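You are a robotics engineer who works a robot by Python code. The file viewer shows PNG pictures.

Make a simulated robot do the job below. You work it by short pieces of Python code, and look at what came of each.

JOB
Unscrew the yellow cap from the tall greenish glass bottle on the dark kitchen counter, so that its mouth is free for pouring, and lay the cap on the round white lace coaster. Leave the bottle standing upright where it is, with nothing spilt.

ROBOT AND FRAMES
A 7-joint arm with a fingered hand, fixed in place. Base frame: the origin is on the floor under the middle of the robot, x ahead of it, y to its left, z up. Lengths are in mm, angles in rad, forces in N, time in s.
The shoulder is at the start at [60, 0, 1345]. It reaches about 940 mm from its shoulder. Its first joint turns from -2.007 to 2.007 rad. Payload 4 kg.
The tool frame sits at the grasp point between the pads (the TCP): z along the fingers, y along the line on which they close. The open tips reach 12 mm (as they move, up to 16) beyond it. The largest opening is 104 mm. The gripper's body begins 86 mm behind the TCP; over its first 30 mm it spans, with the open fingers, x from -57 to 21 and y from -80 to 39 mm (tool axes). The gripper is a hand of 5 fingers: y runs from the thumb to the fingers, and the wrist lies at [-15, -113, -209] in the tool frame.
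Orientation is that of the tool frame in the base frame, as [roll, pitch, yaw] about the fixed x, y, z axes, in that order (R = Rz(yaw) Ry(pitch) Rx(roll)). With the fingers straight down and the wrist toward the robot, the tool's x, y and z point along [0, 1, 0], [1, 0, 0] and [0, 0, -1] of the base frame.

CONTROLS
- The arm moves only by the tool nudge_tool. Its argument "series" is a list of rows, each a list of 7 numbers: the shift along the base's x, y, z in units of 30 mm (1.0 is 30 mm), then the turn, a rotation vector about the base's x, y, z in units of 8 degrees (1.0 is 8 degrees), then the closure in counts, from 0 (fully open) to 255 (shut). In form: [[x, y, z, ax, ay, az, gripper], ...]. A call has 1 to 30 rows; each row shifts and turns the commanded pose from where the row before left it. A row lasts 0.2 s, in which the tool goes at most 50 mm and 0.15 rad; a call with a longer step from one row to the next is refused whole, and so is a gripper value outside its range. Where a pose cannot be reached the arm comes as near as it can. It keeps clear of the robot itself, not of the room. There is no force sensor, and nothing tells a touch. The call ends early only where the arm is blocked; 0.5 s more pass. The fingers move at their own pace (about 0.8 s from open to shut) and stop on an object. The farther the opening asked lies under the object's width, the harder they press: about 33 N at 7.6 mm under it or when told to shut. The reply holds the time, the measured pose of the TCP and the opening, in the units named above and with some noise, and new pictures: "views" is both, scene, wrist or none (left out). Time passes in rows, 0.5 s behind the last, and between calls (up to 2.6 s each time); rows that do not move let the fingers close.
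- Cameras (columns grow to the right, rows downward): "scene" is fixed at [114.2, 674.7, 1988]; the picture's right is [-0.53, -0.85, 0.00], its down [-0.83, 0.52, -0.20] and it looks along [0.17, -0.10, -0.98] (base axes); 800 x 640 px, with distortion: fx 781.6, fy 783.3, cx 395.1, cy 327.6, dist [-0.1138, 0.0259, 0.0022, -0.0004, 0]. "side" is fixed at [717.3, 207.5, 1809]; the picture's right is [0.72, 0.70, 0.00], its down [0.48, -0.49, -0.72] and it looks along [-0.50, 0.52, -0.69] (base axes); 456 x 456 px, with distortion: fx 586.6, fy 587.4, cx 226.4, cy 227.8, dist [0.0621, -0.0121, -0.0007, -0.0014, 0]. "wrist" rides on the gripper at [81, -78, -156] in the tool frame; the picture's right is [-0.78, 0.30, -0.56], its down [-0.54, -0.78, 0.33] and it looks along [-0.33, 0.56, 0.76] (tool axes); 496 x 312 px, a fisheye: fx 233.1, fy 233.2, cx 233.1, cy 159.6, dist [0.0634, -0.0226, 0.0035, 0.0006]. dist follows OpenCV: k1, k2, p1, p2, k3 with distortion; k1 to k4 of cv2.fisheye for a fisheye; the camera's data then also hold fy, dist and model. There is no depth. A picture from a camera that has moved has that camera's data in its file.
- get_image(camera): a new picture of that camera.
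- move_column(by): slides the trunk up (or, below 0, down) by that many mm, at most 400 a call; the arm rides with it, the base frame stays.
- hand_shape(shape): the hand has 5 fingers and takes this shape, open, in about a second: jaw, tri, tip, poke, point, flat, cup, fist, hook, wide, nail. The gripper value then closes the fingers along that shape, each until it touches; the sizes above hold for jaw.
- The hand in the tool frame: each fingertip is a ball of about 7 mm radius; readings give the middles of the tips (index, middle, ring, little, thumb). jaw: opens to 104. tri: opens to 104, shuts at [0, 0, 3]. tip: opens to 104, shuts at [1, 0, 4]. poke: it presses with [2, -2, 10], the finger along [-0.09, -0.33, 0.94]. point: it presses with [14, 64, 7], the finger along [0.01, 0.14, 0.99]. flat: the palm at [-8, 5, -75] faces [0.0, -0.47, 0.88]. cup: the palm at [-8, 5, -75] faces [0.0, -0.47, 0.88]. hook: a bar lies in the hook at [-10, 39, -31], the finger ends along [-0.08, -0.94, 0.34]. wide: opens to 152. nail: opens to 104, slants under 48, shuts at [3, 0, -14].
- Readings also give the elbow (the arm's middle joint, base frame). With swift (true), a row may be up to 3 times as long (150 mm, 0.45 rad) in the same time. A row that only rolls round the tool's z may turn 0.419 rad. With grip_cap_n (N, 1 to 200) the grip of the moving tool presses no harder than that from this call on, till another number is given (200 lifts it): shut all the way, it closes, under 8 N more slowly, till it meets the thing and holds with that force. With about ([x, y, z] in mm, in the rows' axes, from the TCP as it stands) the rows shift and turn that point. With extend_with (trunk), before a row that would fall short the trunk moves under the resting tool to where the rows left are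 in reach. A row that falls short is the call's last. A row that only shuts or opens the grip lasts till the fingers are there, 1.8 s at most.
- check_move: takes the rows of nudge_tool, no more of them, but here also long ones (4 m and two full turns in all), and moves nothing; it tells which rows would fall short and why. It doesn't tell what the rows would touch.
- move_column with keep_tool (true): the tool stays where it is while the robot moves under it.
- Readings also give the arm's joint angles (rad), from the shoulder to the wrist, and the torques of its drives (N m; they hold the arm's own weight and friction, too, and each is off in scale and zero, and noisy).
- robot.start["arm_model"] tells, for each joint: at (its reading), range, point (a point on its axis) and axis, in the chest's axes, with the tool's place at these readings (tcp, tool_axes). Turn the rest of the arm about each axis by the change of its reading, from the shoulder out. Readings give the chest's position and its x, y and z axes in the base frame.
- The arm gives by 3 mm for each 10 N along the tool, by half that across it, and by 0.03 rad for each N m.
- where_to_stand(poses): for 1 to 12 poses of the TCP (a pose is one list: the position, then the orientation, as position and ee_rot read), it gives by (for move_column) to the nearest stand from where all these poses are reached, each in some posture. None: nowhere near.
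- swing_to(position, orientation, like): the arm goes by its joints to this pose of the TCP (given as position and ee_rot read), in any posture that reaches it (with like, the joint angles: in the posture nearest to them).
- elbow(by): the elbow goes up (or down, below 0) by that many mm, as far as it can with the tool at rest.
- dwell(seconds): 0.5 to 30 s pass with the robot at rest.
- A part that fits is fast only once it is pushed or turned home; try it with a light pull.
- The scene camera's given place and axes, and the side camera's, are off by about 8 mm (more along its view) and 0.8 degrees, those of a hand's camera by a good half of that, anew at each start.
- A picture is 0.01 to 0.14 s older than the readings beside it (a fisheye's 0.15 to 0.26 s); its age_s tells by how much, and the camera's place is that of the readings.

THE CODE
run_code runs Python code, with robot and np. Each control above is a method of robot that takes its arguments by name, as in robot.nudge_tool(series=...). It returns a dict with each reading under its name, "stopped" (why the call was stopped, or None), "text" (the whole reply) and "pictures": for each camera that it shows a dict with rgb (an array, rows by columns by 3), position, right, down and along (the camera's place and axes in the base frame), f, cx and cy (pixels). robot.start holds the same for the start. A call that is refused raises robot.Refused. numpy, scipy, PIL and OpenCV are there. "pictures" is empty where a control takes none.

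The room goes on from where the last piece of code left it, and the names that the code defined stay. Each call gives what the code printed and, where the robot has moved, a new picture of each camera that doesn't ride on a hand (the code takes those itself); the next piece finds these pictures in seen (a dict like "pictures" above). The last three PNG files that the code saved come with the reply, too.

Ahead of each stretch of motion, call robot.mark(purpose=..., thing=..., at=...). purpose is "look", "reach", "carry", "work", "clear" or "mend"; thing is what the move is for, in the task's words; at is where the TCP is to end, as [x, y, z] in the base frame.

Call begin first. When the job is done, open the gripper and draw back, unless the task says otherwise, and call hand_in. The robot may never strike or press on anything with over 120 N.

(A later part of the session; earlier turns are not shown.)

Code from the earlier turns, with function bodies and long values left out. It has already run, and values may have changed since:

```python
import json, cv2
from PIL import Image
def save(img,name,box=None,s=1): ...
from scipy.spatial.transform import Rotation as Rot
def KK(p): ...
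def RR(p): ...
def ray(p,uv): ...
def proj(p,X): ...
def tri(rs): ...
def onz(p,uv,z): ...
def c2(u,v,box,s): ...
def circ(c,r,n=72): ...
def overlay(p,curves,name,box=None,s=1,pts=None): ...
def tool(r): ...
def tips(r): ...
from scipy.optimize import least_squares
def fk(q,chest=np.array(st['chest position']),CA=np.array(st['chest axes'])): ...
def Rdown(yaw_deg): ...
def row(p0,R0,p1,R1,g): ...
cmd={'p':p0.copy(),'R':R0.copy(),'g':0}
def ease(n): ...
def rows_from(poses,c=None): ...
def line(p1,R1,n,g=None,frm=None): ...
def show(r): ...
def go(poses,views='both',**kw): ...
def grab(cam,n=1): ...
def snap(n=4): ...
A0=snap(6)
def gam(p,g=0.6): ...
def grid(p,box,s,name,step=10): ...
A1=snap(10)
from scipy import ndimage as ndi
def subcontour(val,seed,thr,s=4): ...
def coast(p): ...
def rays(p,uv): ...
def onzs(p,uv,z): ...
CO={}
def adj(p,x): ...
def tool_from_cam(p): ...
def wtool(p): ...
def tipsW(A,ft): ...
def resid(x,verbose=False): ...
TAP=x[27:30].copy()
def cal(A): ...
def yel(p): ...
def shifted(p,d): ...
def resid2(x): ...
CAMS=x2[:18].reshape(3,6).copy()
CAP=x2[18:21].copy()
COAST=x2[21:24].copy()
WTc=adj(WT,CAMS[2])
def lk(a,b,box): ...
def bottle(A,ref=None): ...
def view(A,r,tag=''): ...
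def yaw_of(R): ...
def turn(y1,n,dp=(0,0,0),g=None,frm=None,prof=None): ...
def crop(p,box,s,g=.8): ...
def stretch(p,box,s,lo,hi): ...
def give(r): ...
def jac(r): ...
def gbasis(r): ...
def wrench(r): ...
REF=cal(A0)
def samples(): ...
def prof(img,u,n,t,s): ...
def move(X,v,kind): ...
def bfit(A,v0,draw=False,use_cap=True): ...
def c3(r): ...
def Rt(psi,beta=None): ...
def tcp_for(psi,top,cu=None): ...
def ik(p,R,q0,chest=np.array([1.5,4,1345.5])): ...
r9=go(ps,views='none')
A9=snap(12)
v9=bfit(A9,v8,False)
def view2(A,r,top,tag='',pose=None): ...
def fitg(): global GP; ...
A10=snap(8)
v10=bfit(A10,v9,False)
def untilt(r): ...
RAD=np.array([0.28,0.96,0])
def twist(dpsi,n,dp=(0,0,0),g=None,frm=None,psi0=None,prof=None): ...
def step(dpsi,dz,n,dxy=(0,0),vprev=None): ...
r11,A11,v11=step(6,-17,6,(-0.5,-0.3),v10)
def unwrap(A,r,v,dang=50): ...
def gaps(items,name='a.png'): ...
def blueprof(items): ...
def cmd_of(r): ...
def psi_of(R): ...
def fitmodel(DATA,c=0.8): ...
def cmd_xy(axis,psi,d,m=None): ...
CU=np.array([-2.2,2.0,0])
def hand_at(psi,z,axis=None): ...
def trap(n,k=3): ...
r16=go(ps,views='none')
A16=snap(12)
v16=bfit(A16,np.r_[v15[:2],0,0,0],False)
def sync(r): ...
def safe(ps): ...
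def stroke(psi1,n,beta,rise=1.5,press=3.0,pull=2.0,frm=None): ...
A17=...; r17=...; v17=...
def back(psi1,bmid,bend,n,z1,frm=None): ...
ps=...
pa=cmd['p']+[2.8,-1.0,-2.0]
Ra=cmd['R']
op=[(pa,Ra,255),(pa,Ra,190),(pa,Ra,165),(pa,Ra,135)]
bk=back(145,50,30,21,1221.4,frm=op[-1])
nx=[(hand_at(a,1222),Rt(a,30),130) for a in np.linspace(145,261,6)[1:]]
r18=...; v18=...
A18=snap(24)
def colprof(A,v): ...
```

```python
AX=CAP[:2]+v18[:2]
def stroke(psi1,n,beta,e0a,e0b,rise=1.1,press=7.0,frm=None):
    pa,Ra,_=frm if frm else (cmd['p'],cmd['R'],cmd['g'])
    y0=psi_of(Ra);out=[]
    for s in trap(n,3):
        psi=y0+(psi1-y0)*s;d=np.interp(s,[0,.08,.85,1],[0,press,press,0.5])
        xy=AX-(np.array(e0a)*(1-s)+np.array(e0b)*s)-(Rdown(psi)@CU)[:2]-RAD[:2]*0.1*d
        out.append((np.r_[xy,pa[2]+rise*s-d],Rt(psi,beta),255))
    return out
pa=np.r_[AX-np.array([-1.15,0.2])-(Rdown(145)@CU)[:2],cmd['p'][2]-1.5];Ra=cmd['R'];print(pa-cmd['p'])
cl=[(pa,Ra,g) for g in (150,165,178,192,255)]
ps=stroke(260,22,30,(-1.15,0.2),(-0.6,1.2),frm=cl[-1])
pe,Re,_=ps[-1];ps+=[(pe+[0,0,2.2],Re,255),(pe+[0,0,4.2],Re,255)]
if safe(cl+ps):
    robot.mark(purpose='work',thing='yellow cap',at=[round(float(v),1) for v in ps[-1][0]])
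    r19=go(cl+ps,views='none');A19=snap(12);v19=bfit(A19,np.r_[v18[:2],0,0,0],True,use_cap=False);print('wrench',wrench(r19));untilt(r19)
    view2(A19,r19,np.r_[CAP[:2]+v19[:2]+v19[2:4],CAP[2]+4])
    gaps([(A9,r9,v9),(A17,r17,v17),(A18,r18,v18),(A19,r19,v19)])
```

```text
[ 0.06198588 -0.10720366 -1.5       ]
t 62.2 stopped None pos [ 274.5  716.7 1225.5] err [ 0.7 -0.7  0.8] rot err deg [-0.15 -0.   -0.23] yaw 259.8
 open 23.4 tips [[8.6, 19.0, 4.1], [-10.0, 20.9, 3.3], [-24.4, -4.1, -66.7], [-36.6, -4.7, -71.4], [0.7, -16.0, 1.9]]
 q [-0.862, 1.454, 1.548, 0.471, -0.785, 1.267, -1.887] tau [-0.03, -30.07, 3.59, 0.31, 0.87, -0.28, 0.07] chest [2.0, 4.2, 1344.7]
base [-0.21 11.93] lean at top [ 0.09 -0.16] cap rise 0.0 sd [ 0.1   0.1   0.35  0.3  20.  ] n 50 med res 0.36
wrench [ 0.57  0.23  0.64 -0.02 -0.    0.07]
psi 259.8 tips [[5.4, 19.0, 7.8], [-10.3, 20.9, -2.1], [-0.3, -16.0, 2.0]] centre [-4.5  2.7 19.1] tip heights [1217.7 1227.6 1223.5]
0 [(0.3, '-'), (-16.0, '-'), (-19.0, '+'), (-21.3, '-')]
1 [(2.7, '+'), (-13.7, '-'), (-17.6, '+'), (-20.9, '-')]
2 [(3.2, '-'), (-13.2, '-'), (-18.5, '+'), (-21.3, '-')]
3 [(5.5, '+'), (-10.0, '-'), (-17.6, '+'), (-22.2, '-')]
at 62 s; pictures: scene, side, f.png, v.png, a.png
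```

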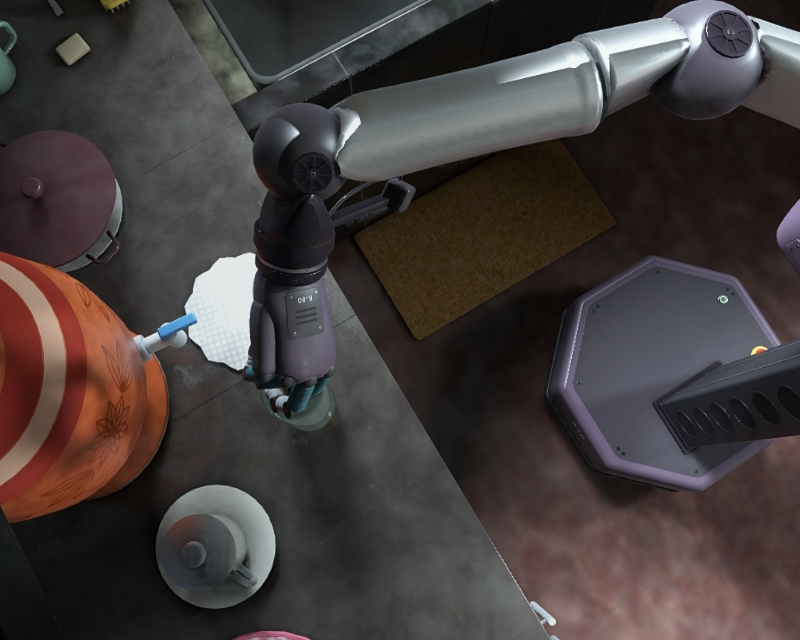

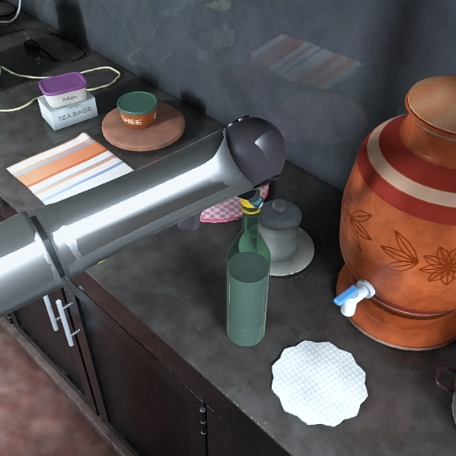

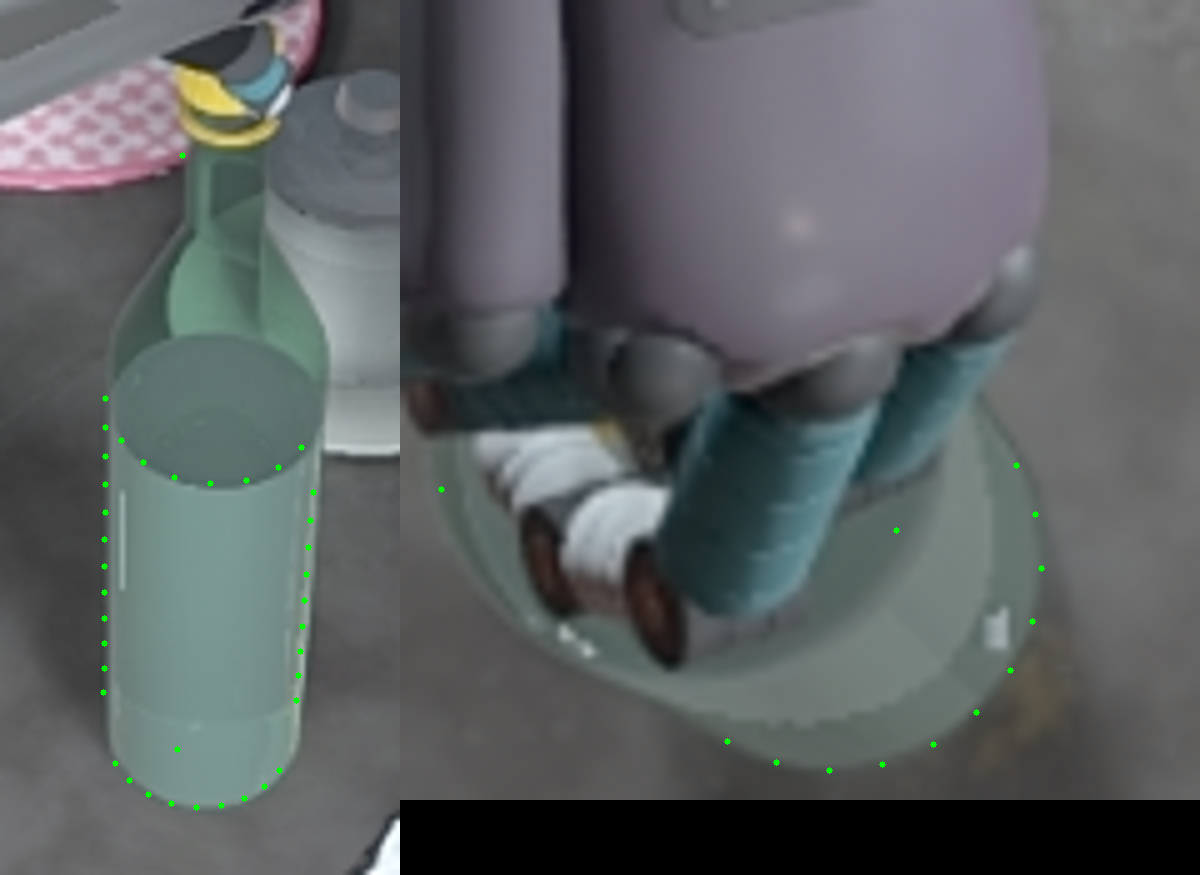

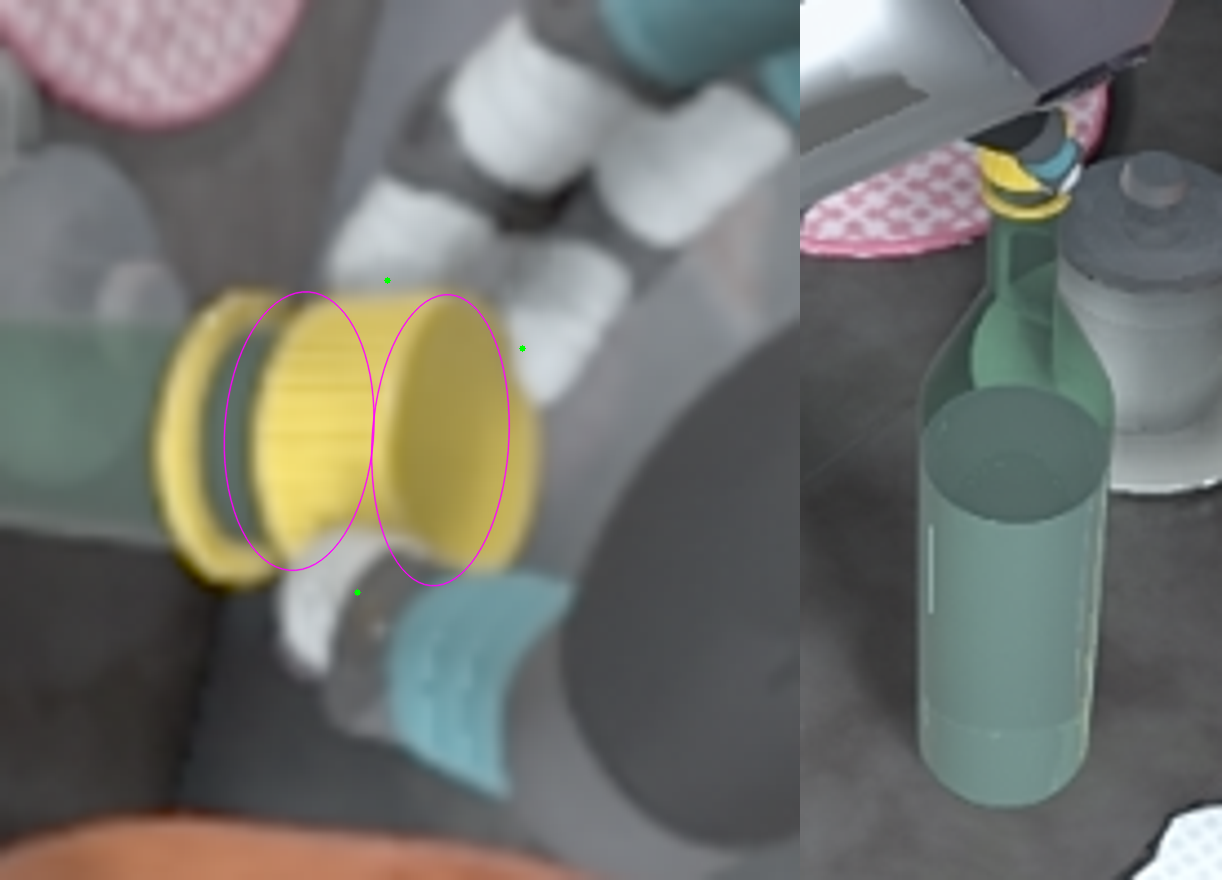

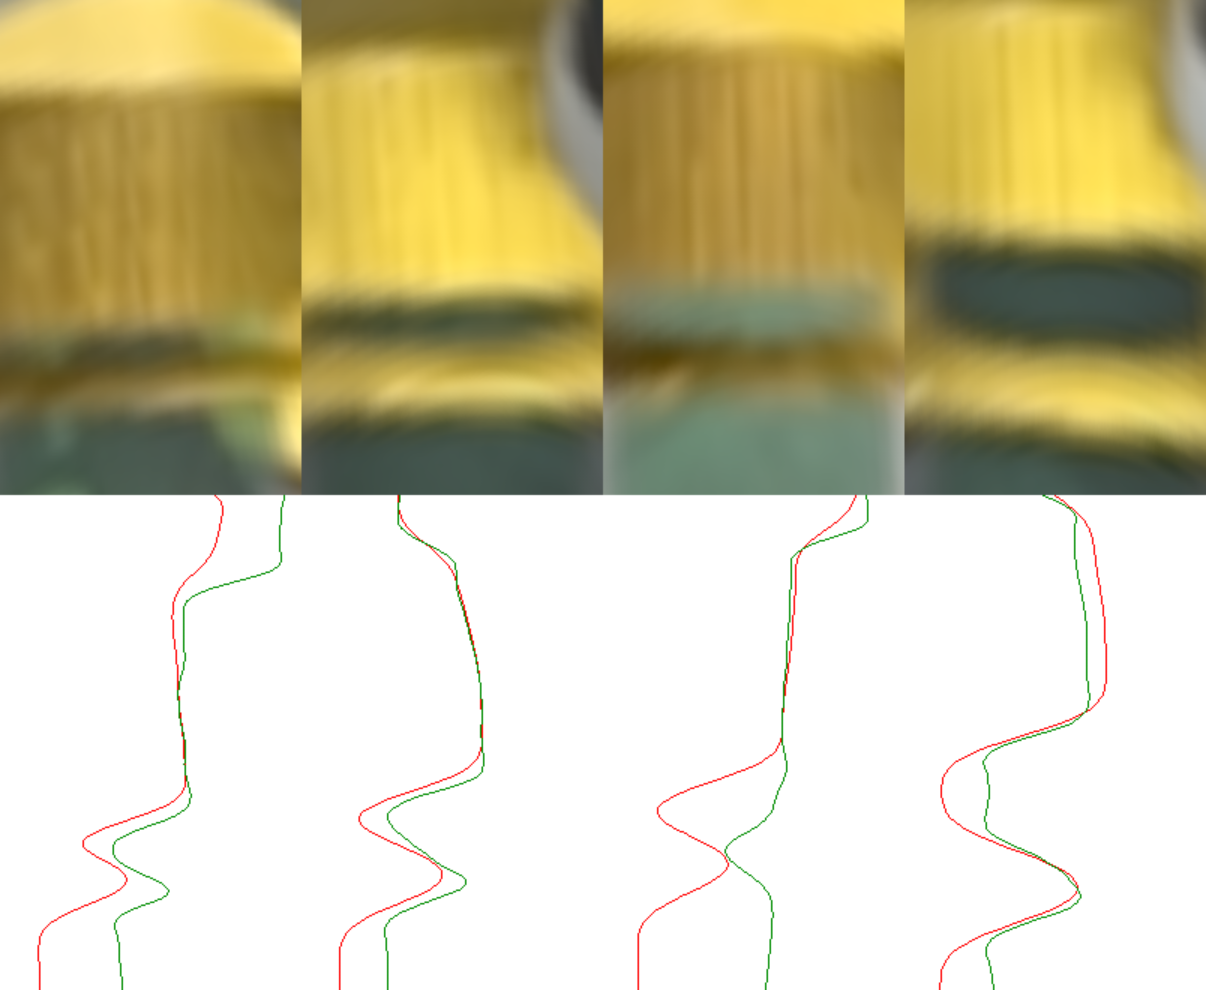

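```python
pa,Ra=cmd['p'].copy(),cmd['R']
up=[(pa+[0,0,z],Ra,255) for z in (2,6,12,19,26)]
way=np.array([428,688,1205.]);PS=208
def bez(P,s):
    P=[np.array(p,float) for p in P]
    while len(P)>1: P=[a*(1-s)+b*s for a,b in zip(P[:-1],P[1:])]
    return P[0]
P=[up[-1][0],up[-1][0]+[8,-6,22],[400,680,1262],way]
ss=np.cumsum([.6,.8,1,1,1,1,1,1,.8,.55,.3]);ss/=ss[-1]
car=[(bez(P,s),Rt(260+(PS-260)*s,30),255) for s in ss]
print([c[0].round(0).tolist() for c in car])
fin=np.r_[COAST[:2]+[-3,-6],895]
print(robot.where_to_stand(poses=[[*fin,*Rot.from_matrix(Rt(PS,30)).as_euler('xyz')]])['text'])
print(safe(up+car))
q=np.array(r19['joint angles'])
for p_,R_,g_ in (up+car)[::3]+[car[-1]]:
    q=ik(p_,R_,q);print(q.round(2),fk(q)[2][[3,5]].round(0).tolist())
for dz in (-230,-260,-290):
    qq=ik(fin,Rt(PS,30),q,np.array([1.5,4,1345+dz]));print(dz,qq.round(2),fk(qq,np.array([1.5,4,1345+dz]))[2][[3,5]].round(0).tolist())
```

```text
[[277.0, 716.0, 1255.0], [285.0, 713.0, 1259.0], [300.0, 708.0, 1261.0], [319.0, 703.0, 1261.0], [341.0, 698.0, 1258.0], [363.0, 693.0, 1252.0], [385.0, 689.0, 1244.0], [405.0, 687.0, 1232.0], [418.0, 687.0, 1220.0], [425.0, 687.0, 1211.0], [428.0, 688.0, 1205.0]]
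by: None
True
[-0.88  1.46  1.55  0.44 -0.78  1.28 -1.9 ] [[281.0, 269.0, 1382.0], [368.0, 606.0, 1413.0]]
[-0.89  1.44  1.55  0.41 -0.78  1.31 -1.9 ] [[277.0, 271.0, 1390.0], [368.0, 606.0, 1430.0]]
[-0.8   1.4   1.52  0.59 -0.81  1.17 -1.71] [[300.0, 248.0, 1404.0], [363.0, 590.0, 1445.0]]
[-0.66  1.35  1.43  0.77 -0.87  0.95 -1.41] [[328.0, 211.0, 1421.0], [379.0, 557.0, 1444.0]]
[-0.61  1.33  1.3   0.82 -0.95  0.77 -1.12] [[338.0, 196.0, 1428.0], [400.0, 540.0, 1418.0]]
[-0.63  1.33  1.18  0.82 -1.02  0.66 -0.91] [[333.0, 202.0, 1429.0], [399.0, 544.0, 1391.0]]
[-0.63  1.33  1.18  0.82 -1.02  0.66 -0.91] [[333.0, 202.0, 1429.0], [399.0, 544.0, 1391.0]]
-230 [-0.81  1.54  1.22  0.47 -0.99  0.67 -1.11] [[302.0, 255.0, 1127.0], [408.0, 586.0, 1083.0]]
-260 [-0.81  1.49  1.22  0.48 -0.99  0.7  -1.09] [[302.0, 254.0, 1113.0], [408.0, 586.0, 1083.0]]
-290 [-0.81  1.45  1.23  0.48 -0.98  0.75 -1.09] [[301.0, 253.0, 1098.0], [408.0, 586.0, 1083.0]]
at 62 s; pictures: scene, side
```

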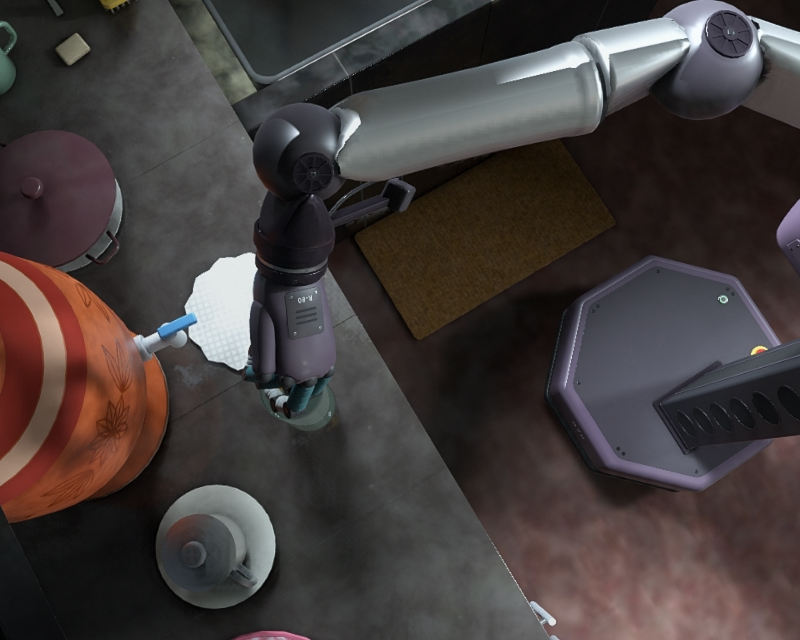

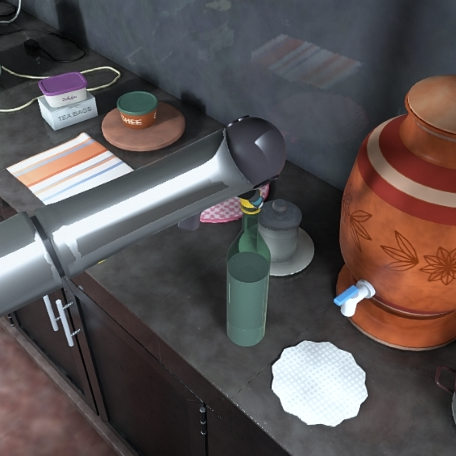

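```python
def Rplace(psi,tilt):
    # lean so that the index side of the cap goes up
    u=Rdown(psi)@np.array([0.4,0.92,0]);return Rot.from_rotvec(np.radians(tilt)*np.cross(u,[0,0,1])).as_matrix()@Rt(psi,30)
dirn=np.array([0.459,0.888])
for psi in (195,202,208):
  for short in (0,7,15,25):
    out=[]
    for tilt in (0,5):
        f=np.r_[COAST[:2]-dirn*short,895];R_=Rplace(psi,tilt)
        out.append((robot.where_to_stand(poses=[[*f,*Rot.from_matrix(R_).as_euler('xyz')]])['text'],round(float(np.hypot(*((f+R_@[-15,-113,-209])[:2]-[60,0]))))))
    print(psi,short,out)
```

```text
195 0 [('by: None', 682), ('by: None', 676)]
195 7 [('by: None', 675), ('by: None', 669)]
195 15 [('by: None', 667), ('by: -200.0', 661)]
195 25 [('by: -200.0', 657), ('by: -200.0', 651)]
202 0 [('by: None', 685), ('by: None', 681)]
202 7 [('by: None', 678), ('by: None', 674)]
202 15 [('by: None', 670), ('by: None', 666)]
202 25 [('by: -200.0', 660), ('by: -200.0', 656)]
208 0 [('by: None', 689), ('by: None', 687)]
208 7 [('by: None', 682), ('by: None', 680)]
208 15 [('by: None', 674), ('by: None', 672)]
208 25 [('by: -300.0', 664), ('by: -200.0', 662)]
at 62 s; pictures: scene, side
```

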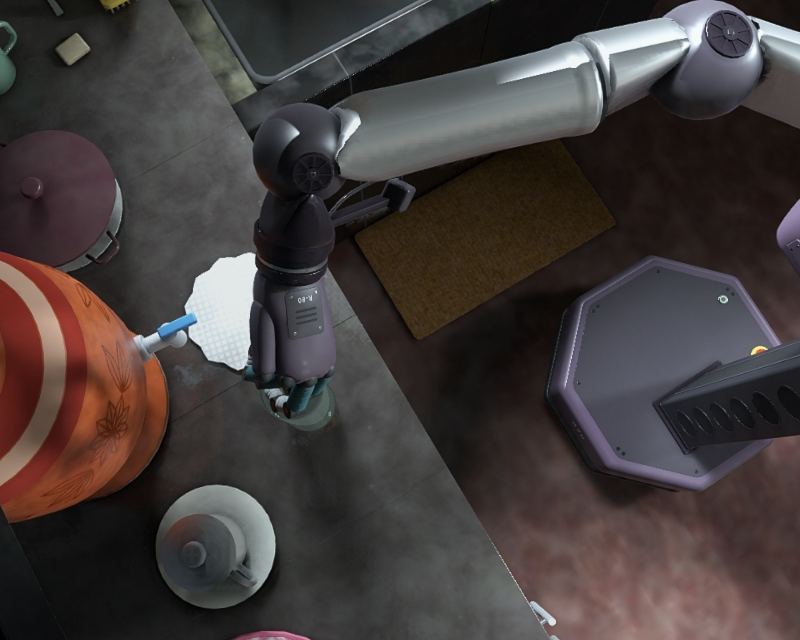

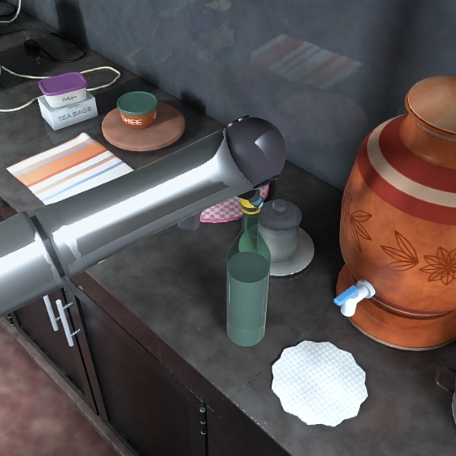

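```python
way=np.array([428,684,1205.]);PS=200
robot.mark(purpose='carry',thing='yellow cap',at=[437,731,895])
r20=go(up,views='none');A20=snap(4);v20=bfit(A20,np.r_[v19[:2],0,0,0],False,use_cap=False);w=wrench(r20);print(w)
view2(A20,r20,np.r_[CAP[:2]+v20[:2],1254.5],'1')
if abs(w[2])<4 and np.hypot(*(v20[:2]-v19[:2]))<2:
    P=[up[-1][0],up[-1][0]+[12,-8,14],[400,680,1258],way]
    car=[(bez(P,s),Rt(260+(PS-260)*s,30),255) for s in ss]
    if safe(car):
        r21=go(car,views='none');A21=snap(6)
        B=cal(A21);cur=[circ(COAST,85),circ(np.r_[way[:2],COAST[2]],16)]
        overlay(gam(B['wrist'],.7),cur,'w.png',None,2.4,np.array([TAP]))
```

```text
t 63.8 stopped None pos [ 275.   716.7 1252.3] err [ 1.2 -0.7  1.6] rot err deg [-0.15 -0.   -0.23] yaw 259.8
 open 23.4 tips [[8.6, 19.0, 4.1], [-10.0, 20.9, 3.3], [-24.4, -4.1, -66.7], [-36.6, -4.7, -71.4], [0.7, -16.0, 1.9]]
 q [-0.881, 1.415, 1.545, 0.429, -0.771, 1.309, -1.88] tau [0.4, -29.8, 3.14, -0.02, 0.89, -0.36, 0.08] chest [1.9, 4.1, 1344.7]
base [-0.19 11.93] lean at top [ 0.08 -0.13] cap rise 0.0 sd [ 0.09  0.1   0.34  0.34 20.  ] n 49 med res 0.34
[ 0.17  0.05  0.84 -0.05 -0.08  0.07]
t 66.6 stopped None pos [ 428.3  683.3 1206.5] err [ 0.3 -0.7  1.5] rot err deg [-0.33  0.1   0.33] yaw 200.5
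 open 23.4 tips [[8.6, 19.0, 4.1], [-10.0, 20.9, 3.3], [-24.4, -4.1, -66.7], [-36.6, -4.7, -71.4], [0.7, -16.0, 1.9]]
 q [-0.646, 1.267, 1.096, 0.887, -1.133, 0.62, -0.627] tau [-0.74, -28.73, 4.07, -2.54, -0.05, -0.76, 0.07] chest [1.5, 3.5, 1344.6]
at 67 s; pictures: scene, side, v1.png, w.png
```

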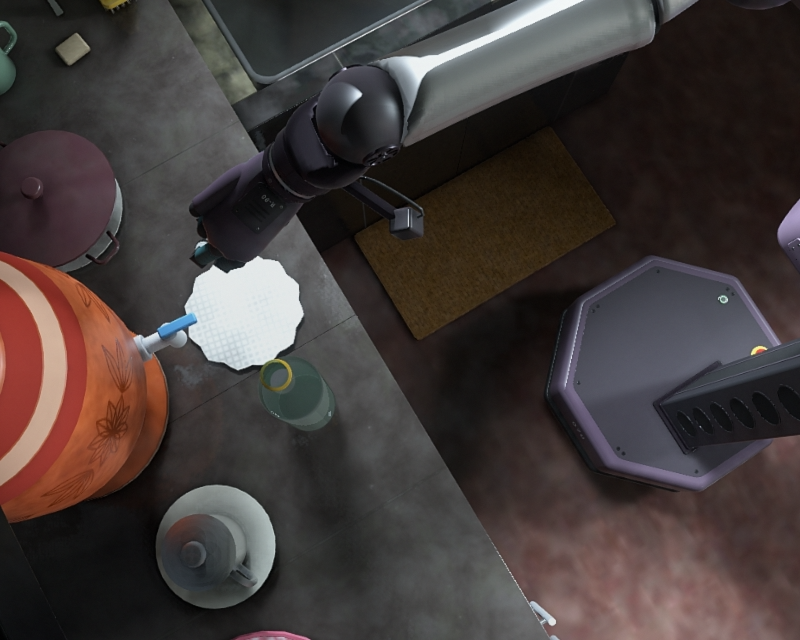

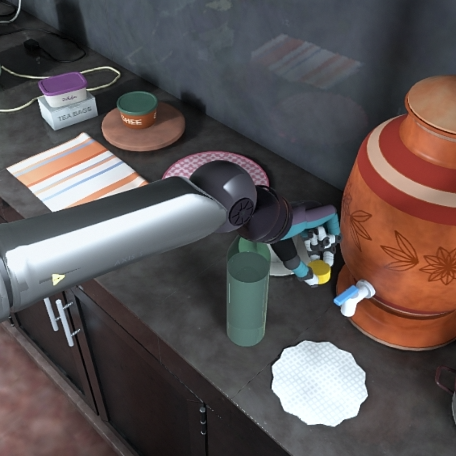

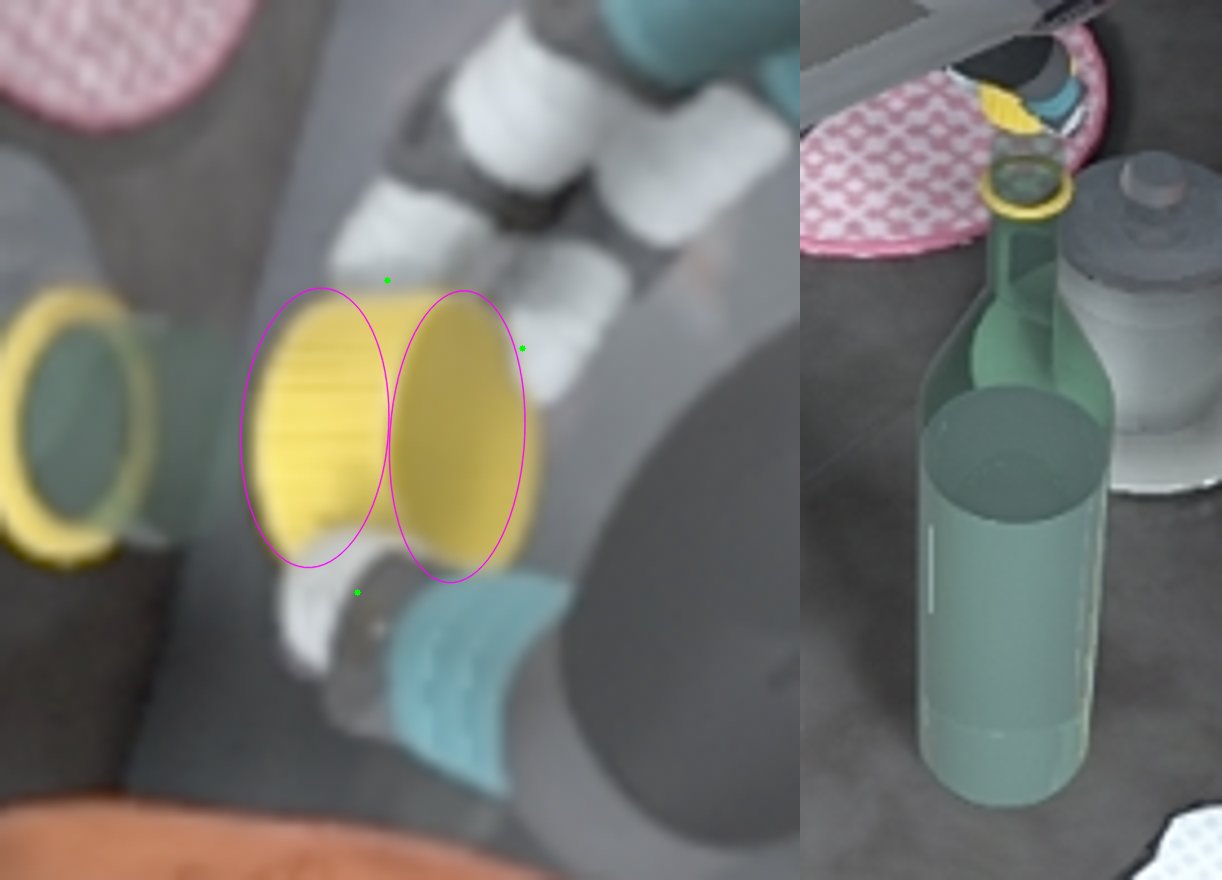

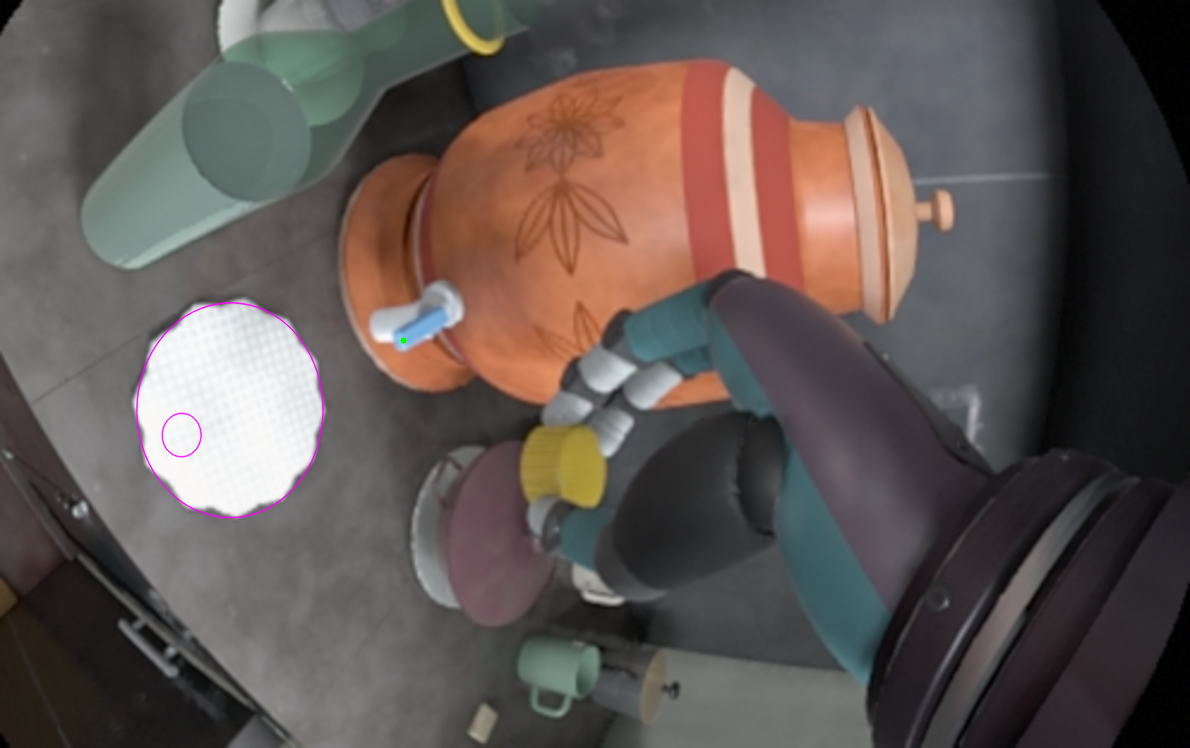

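```python
robot.mark(purpose='carry',thing='yellow cap',at=[428,684,946])
r22=robot.move_column(by=-260);cmd['p']=cmd['p']+[0,0,-260];show(r22);print(r22['text'][-300:])
A22=snap(8);B=cal(A22)
overlay(gam(B['wrist'],.9),[circ(COAST,85)],'w.png',None,2.4,np.array([TAP]))
print(sync(r22)[0],cmd['p'],wrench(r22))
# coaster height from the two near wrist views and the fixed cameras
obs=[(adj(A0['scene'],CAMS[0]),CO['S0'],1.5),(adj(A0['side'],CAMS[1]),CO['D0'],1.5)]
for A in (A21,A22):
    p=adj(A['wrist'],CAMS[2]);v=p['f32'].min(2);sd=proj(p,COAST+[0,-30,0])[0]
    hi=np.median(v[int(sd[1])-4:int(sd[1])+4,int(sd[0])-4:int(sd[0])+4])
    c=subcontour(v,sd,(hi+100)/2);c=c[::len(c)//150];X=onzs(p,c,COAST[2]);rr=np.hypot(*(X[:,:2]-COAST[:2]).T)
    obs.append((p,c[(rr>74)&(rr<94)],1.))
def f(w,use):
    out=[]
    for p,c,s in [obs[i] for i in use]:
        X=onzs(p,c,w[2])-w[:3];th=np.arctan2(X[:,1],X[:,0])
        out.append((np.hypot(X[:,0],X[:,1])-(w[3]+w[4]*np.abs(((th-w[5])*12/(2*np.pi))%1-.5)*2))/s)
    return np.concatenate(out)
for use in ((0,1,2,3),(2,3)):
    so=least_squares(f,[*COAST,80.3,6.5,-.08],args=(use,),loss='soft_l1');print(so.x.round(2),np.std(so.fun).round(2))
```

```text
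t 70.4 stopped None pos [428.8 683.5 947. ] err [ 0.8 -0.5  2. ] rot err deg [-0.24  0.13  0.04] yaw 200.1
 open 23.0 tips [[10.2, 20.2, 4.2], [-9.1, 21.0, 2.3], [-24.4, -4.1, -66.7], [-36.6, -4.7, -71.4], [-1.0, -17.2, 2.0]]
 q [-0.646, 1.272, 1.112, 0.881, -1.147, 0.63, -0.627] tau [-0.9, -28.04, 4.26, -3.23, 0.11, -0.81, 0.0] chest [1.5, 2.8, 1086.7]
-0.646, 1.272, 1.112, 0.881, -1.147, 0.63, -0.627]
joint torques: [-0.9, -28.04, 4.26, -3.23, 0.11, -0.81, 0.0]
elbow: [327.2, 199.2, 1188.6]
trunk travel left (down, up): [-665.0, 325.0]
chest position: [1.5, 2.8, 1086.7]
chest axes: [[1.0, 0.0, -0.0015], [0.0, 1.0, -0.0026], [0.0015, 0.0026, 1.0]]
[428.84168456 684.45190434 947.06374996] [428. 684. 945.] [-0.05 -1.08  1.67  0.03 -0.08 -0.09]
[ 4.3803e+02  7.3491e+02  8.8222e+02  8.0050e+01  6.5300e+00 -8.0000e-02] 1.27
[ 4.3566e+02  7.3279e+02  8.8593e+02  7.9240e+01  6.4300e+00 -8.0000e-02] 1.2
at 70 s; pictures: scene, side, w.png
```

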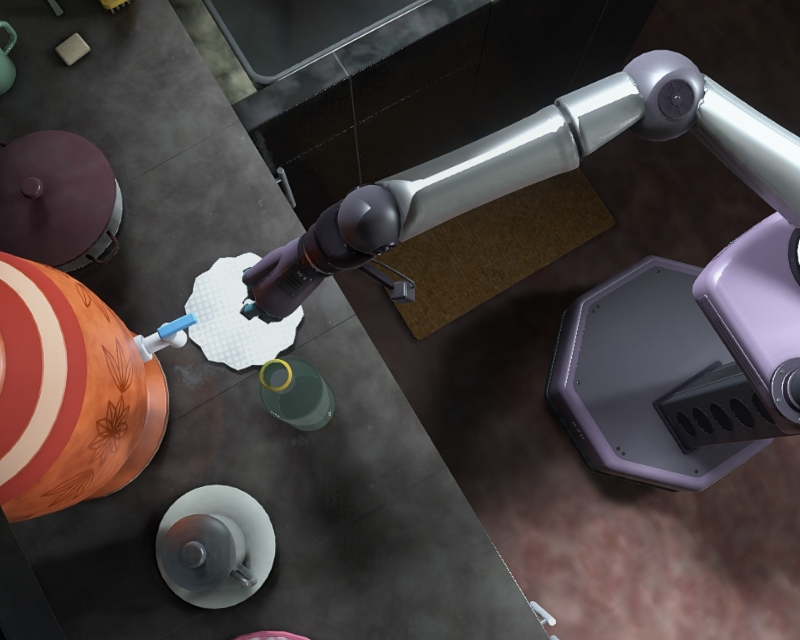

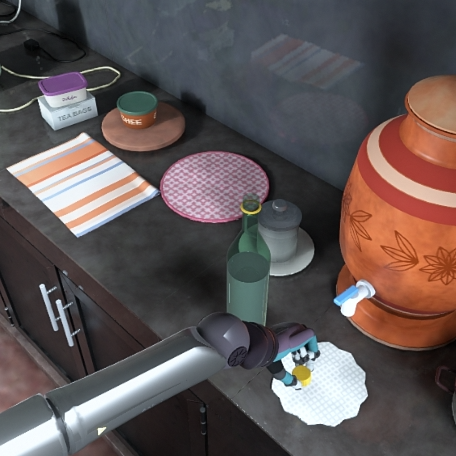

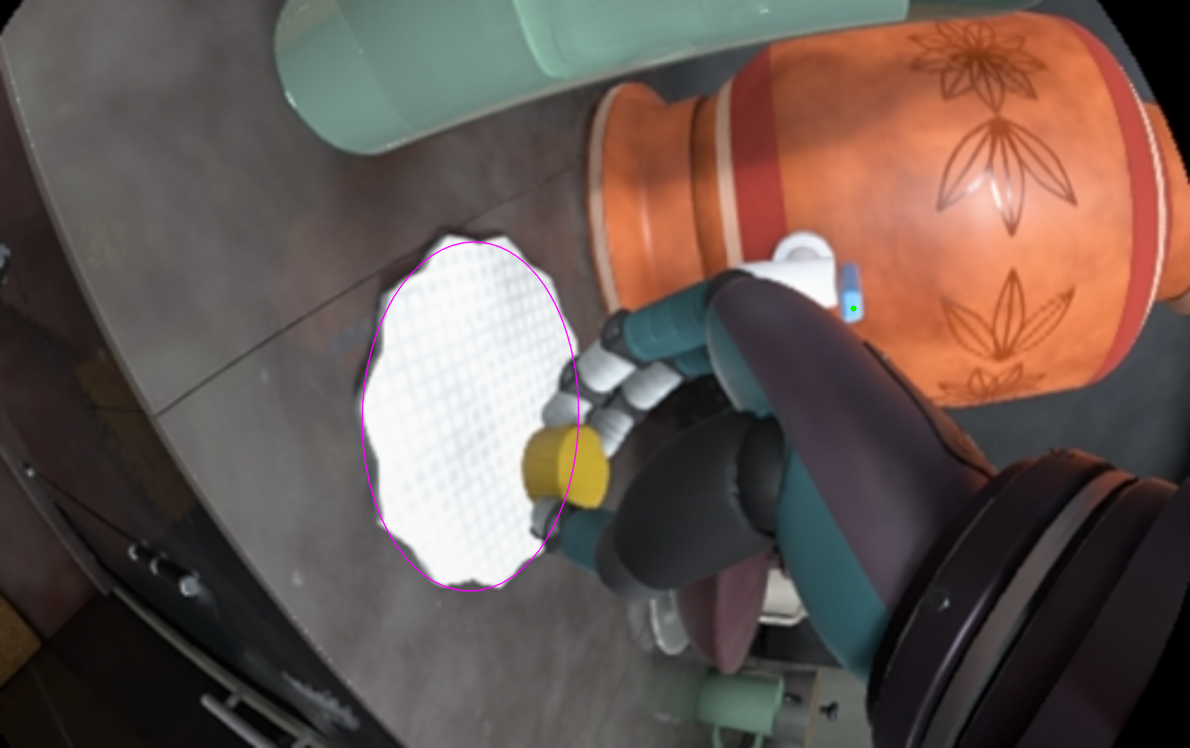

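```python
p,R=tool(r22)
c_top=p+Rdown(200)@np.array([-2.6,1.5,-3.4])
q=dict(WTc);ims=[]
for A,r in ((A20,r20),(A22,r22)):
    p_,R_=tool(r);ct=p_+Rdown(psi_of(R_))@np.array([-2.6,1.5,-3.4])
    q['rgb']=gam(A['wrist'],.6)['rgb']
    ims.append(overlay(q,[(circ(ct,15.8)-p_)@R_,(circ(ct-[0,0,16],15.8)-p_)@R_],None,(205,160,275,230),9,np.array(r['fingertips'])))
Image.fromarray(np.hstack(ims)).save('a.png')
Image.fromarray(crop(A22['side'],(275,345,335,405),12)).save('b.png')
```

```text
at 70 s; pictures: a.png, b.png
```

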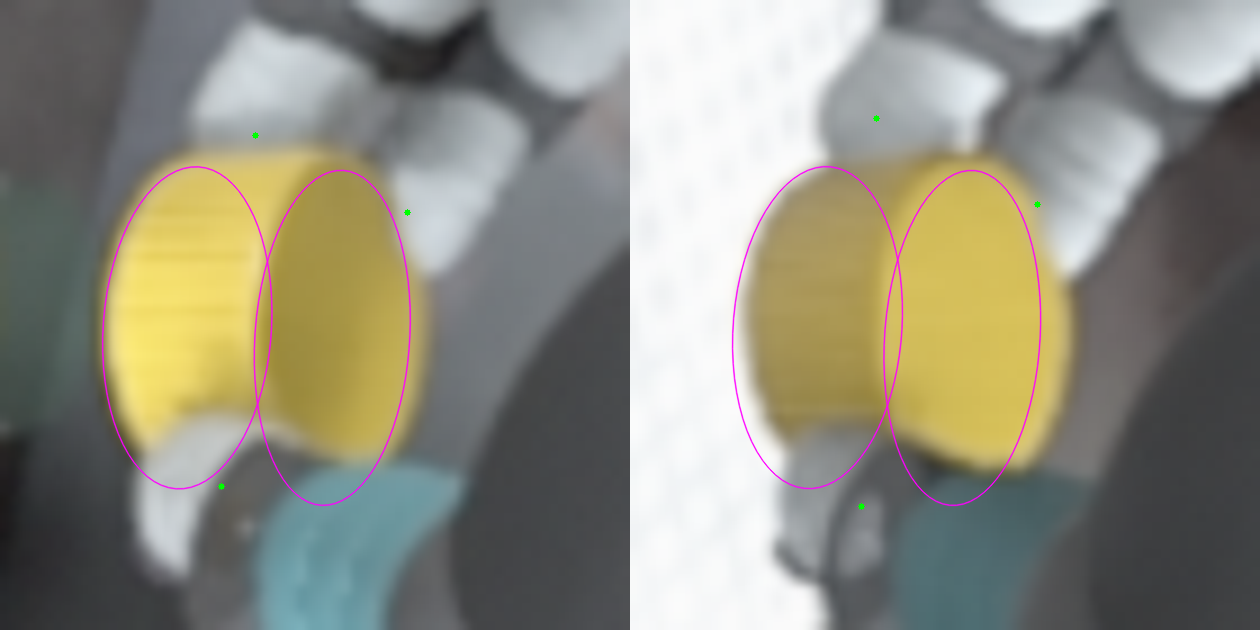

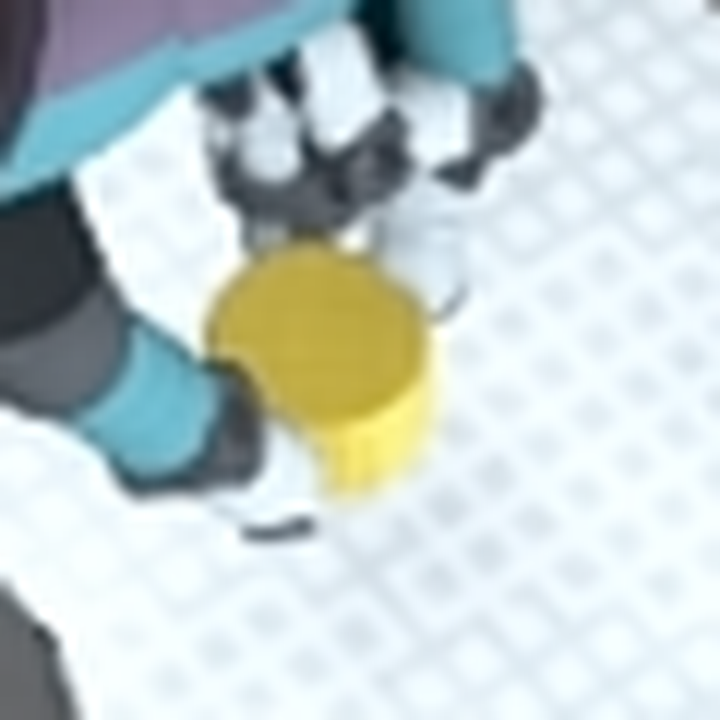

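```python
u=Rdown(200)@np.array([0.15,0.99,0]);Rp=Rot.from_rotvec(np.radians(4)*np.cross(u,[0,0,1])).as_matrix()@Rt(200,30)
fin=np.array([433.,729.,896.3])
print('tips',(fin+np.array(r22['fingertips'])@Rp.T).round(1).tolist())
P=[cmd['p'],[432,720,940],[433,729,915],fin];rv=Rot.from_matrix(Rp@cmd['R'].T).as_rotvec()
ps=[(bez(P,s),Rot.from_rotvec(rv*min(1,s*1.3)).as_matrix()@cmd['R'],255) for s in ease(9)]
if safe(ps):
    robot.mark(purpose='carry',thing='yellow cap',at=[433,729,897.5])
    r23=go(ps,views='none');print(wrench(r23));A23=snap(8)
    Image.fromarray(np.hstack([crop(A23['wrist'],(185,140,285,250),7,1.0),crop(A23['side'],(285,350,345,405),14,1.0)])).save('a.png')
```

```text
tips [[419.5, 746.2, 889.0], [434.4, 751.6, 900.2], [425.3, 716.7, 965.9], [433.5, 718.3, 976.0], [440.6, 713.6, 893.9]]
t 72.5 stopped None pos [433.4 729.5 899.6] err [0.4 0.5 3.3] rot err deg [ 0.3  -0.22  0.17] yaw 197.8
 open 23.1 tips [[10.0, 19.2, 2.5], [-9.1, 21.0, 2.3], [-24.4, -4.1, -66.7], [-36.6, -4.7, -71.4], [-1.0, -17.2, 2.0]]
 q [-0.759, 1.438, 1.141, 0.641, -1.098, 0.564, -0.768] tau [-0.01, -27.16, 3.31, -1.48, 0.03, -0.42, 0.08] chest [1.3, 2.7, 1086.9]
[ 0.05 -0.57  4.18 -0.01  0.04  0.08]
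at 73 s; pictures: scene, side, a.png
```

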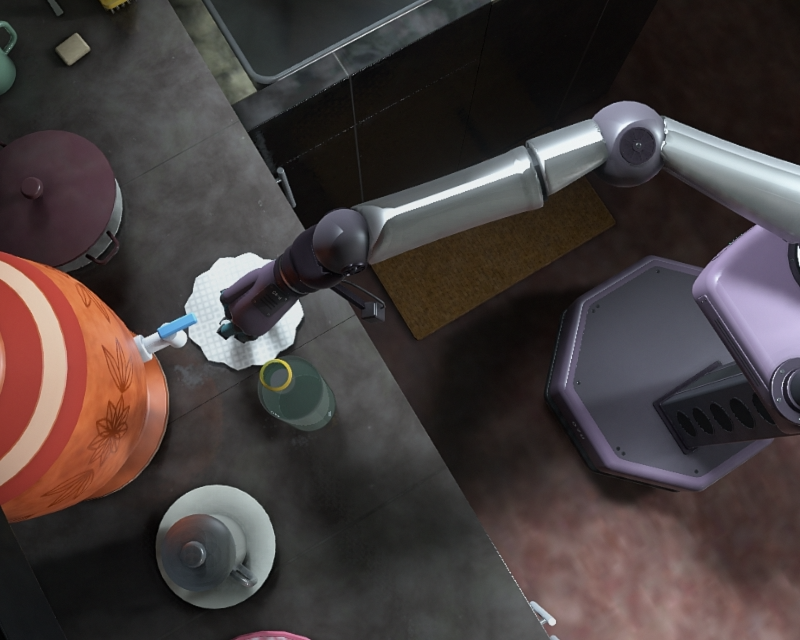

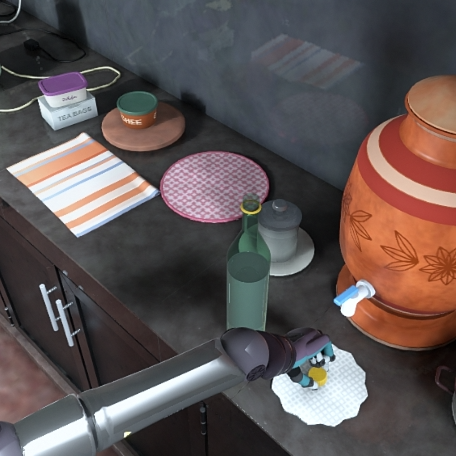

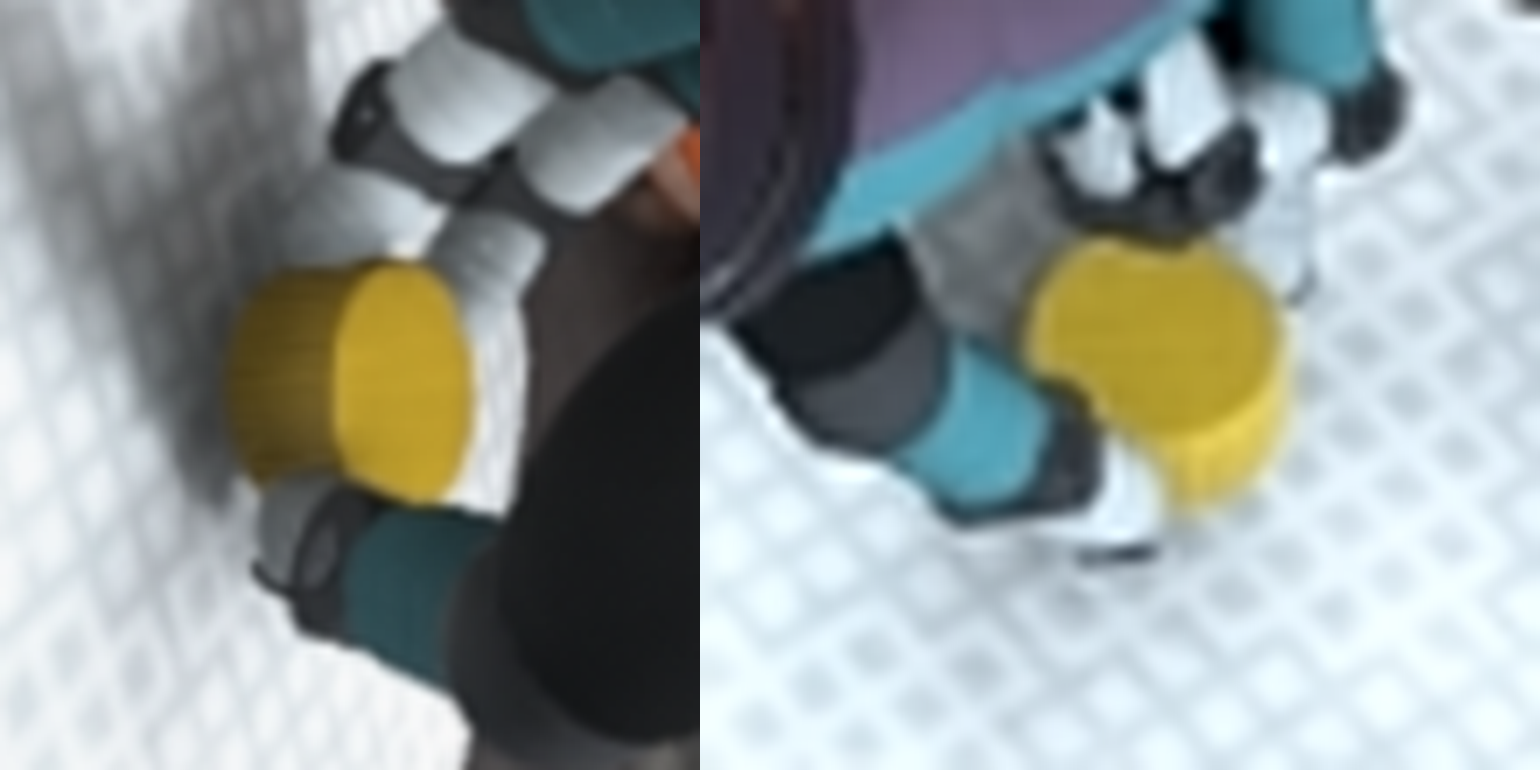

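```python
pa,Ra=cmd['p'].copy(),cmd['R']
ps=[(pa+[0,0,0.6],Ra,192),(pa+[0,0,1.4],Ra,176),(pa+[0,0,2.2],Ra,160),(pa+[0,0,3.5],Ra,140),(pa+[0,0,7],Ra,125)]
end=np.array([425,585,1020.]);P=[ps[-1][0],pa+[0,0,65],[432,670,990],end]
ss2=np.cumsum([.3,.5,.7,.9,1,1,1,.8,.5,.25]);ss2/=ss2[-1]
ps+=[(bez(P,s),Ra,round(125*(1-min(1,max(0,(s-.1)/.6))))) for s in ss2]
print([p_[0].round(0).tolist() for p_ in ps[4:]])
if safe(ps):
    robot.mark(purpose='clear',thing='yellow cap',at=[425,585,1020])
    r24=go(ps,views='none');A24=snap(8)
    v24=bfit(A24,np.r_[v19[:2],0,0,0],False,use_cap=False)
    print('coaster shift px',lk(A0['side'],A24['side'],(330,380,375,430)),'tap',lk(A0['scene'],A24['scene'],(135,305,200,360)))
    save(A24['scene']['rgb'],'a.png',(160,230,380,450),4);save(gam(A24['wrist'],.9)['rgb'],'w.png',None,2.4)
```

```text
[[433.0, 729.0, 903.0], [433.0, 729.0, 911.0], [433.0, 727.0, 922.0], [433.0, 721.0, 937.0], [432.0, 709.0, 954.0], [432.0, 691.0, 971.0], [431.0, 666.0, 986.0], [429.0, 638.0, 1000.0], [427.0, 612.0, 1010.0], [426.0, 594.0, 1017.0], [425.0, 585.0, 1020.0]]
t 76.9 stopped None pos [ 423.1  585.3 1020.2] err [-1.9  0.3  0.2] rot err deg [-0.22  0.09 -0.  ] yaw 197.9
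 open 102.3 tips [[8.8, 59.1, 3.3], [-8.6, 58.2, 3.6], [-25.0, -6.8, -55.6], [-35.8, -8.5, -61.5], [0.4, -59.2, 1.2]]
 q [-0.307, 1.028, 1.199, 1.319, -1.077, 0.543, -0.531] tau [-0.55, -22.02, 5.33, -3.82, 0.04, -0.75, -0.03] chest [2.3, 2.8, 1084.7]
base [ 0.05 11.87] lean at top [-0.44  0.12] cap rise 0.0 sd [ 0.12  0.18  0.28  0.35 20.  ] n 44 med res 0.42
coaster shift px [-0.    0.03] tap [0.08 0.12]
at 77 s; pictures: scene, side, a.png, w.png
```

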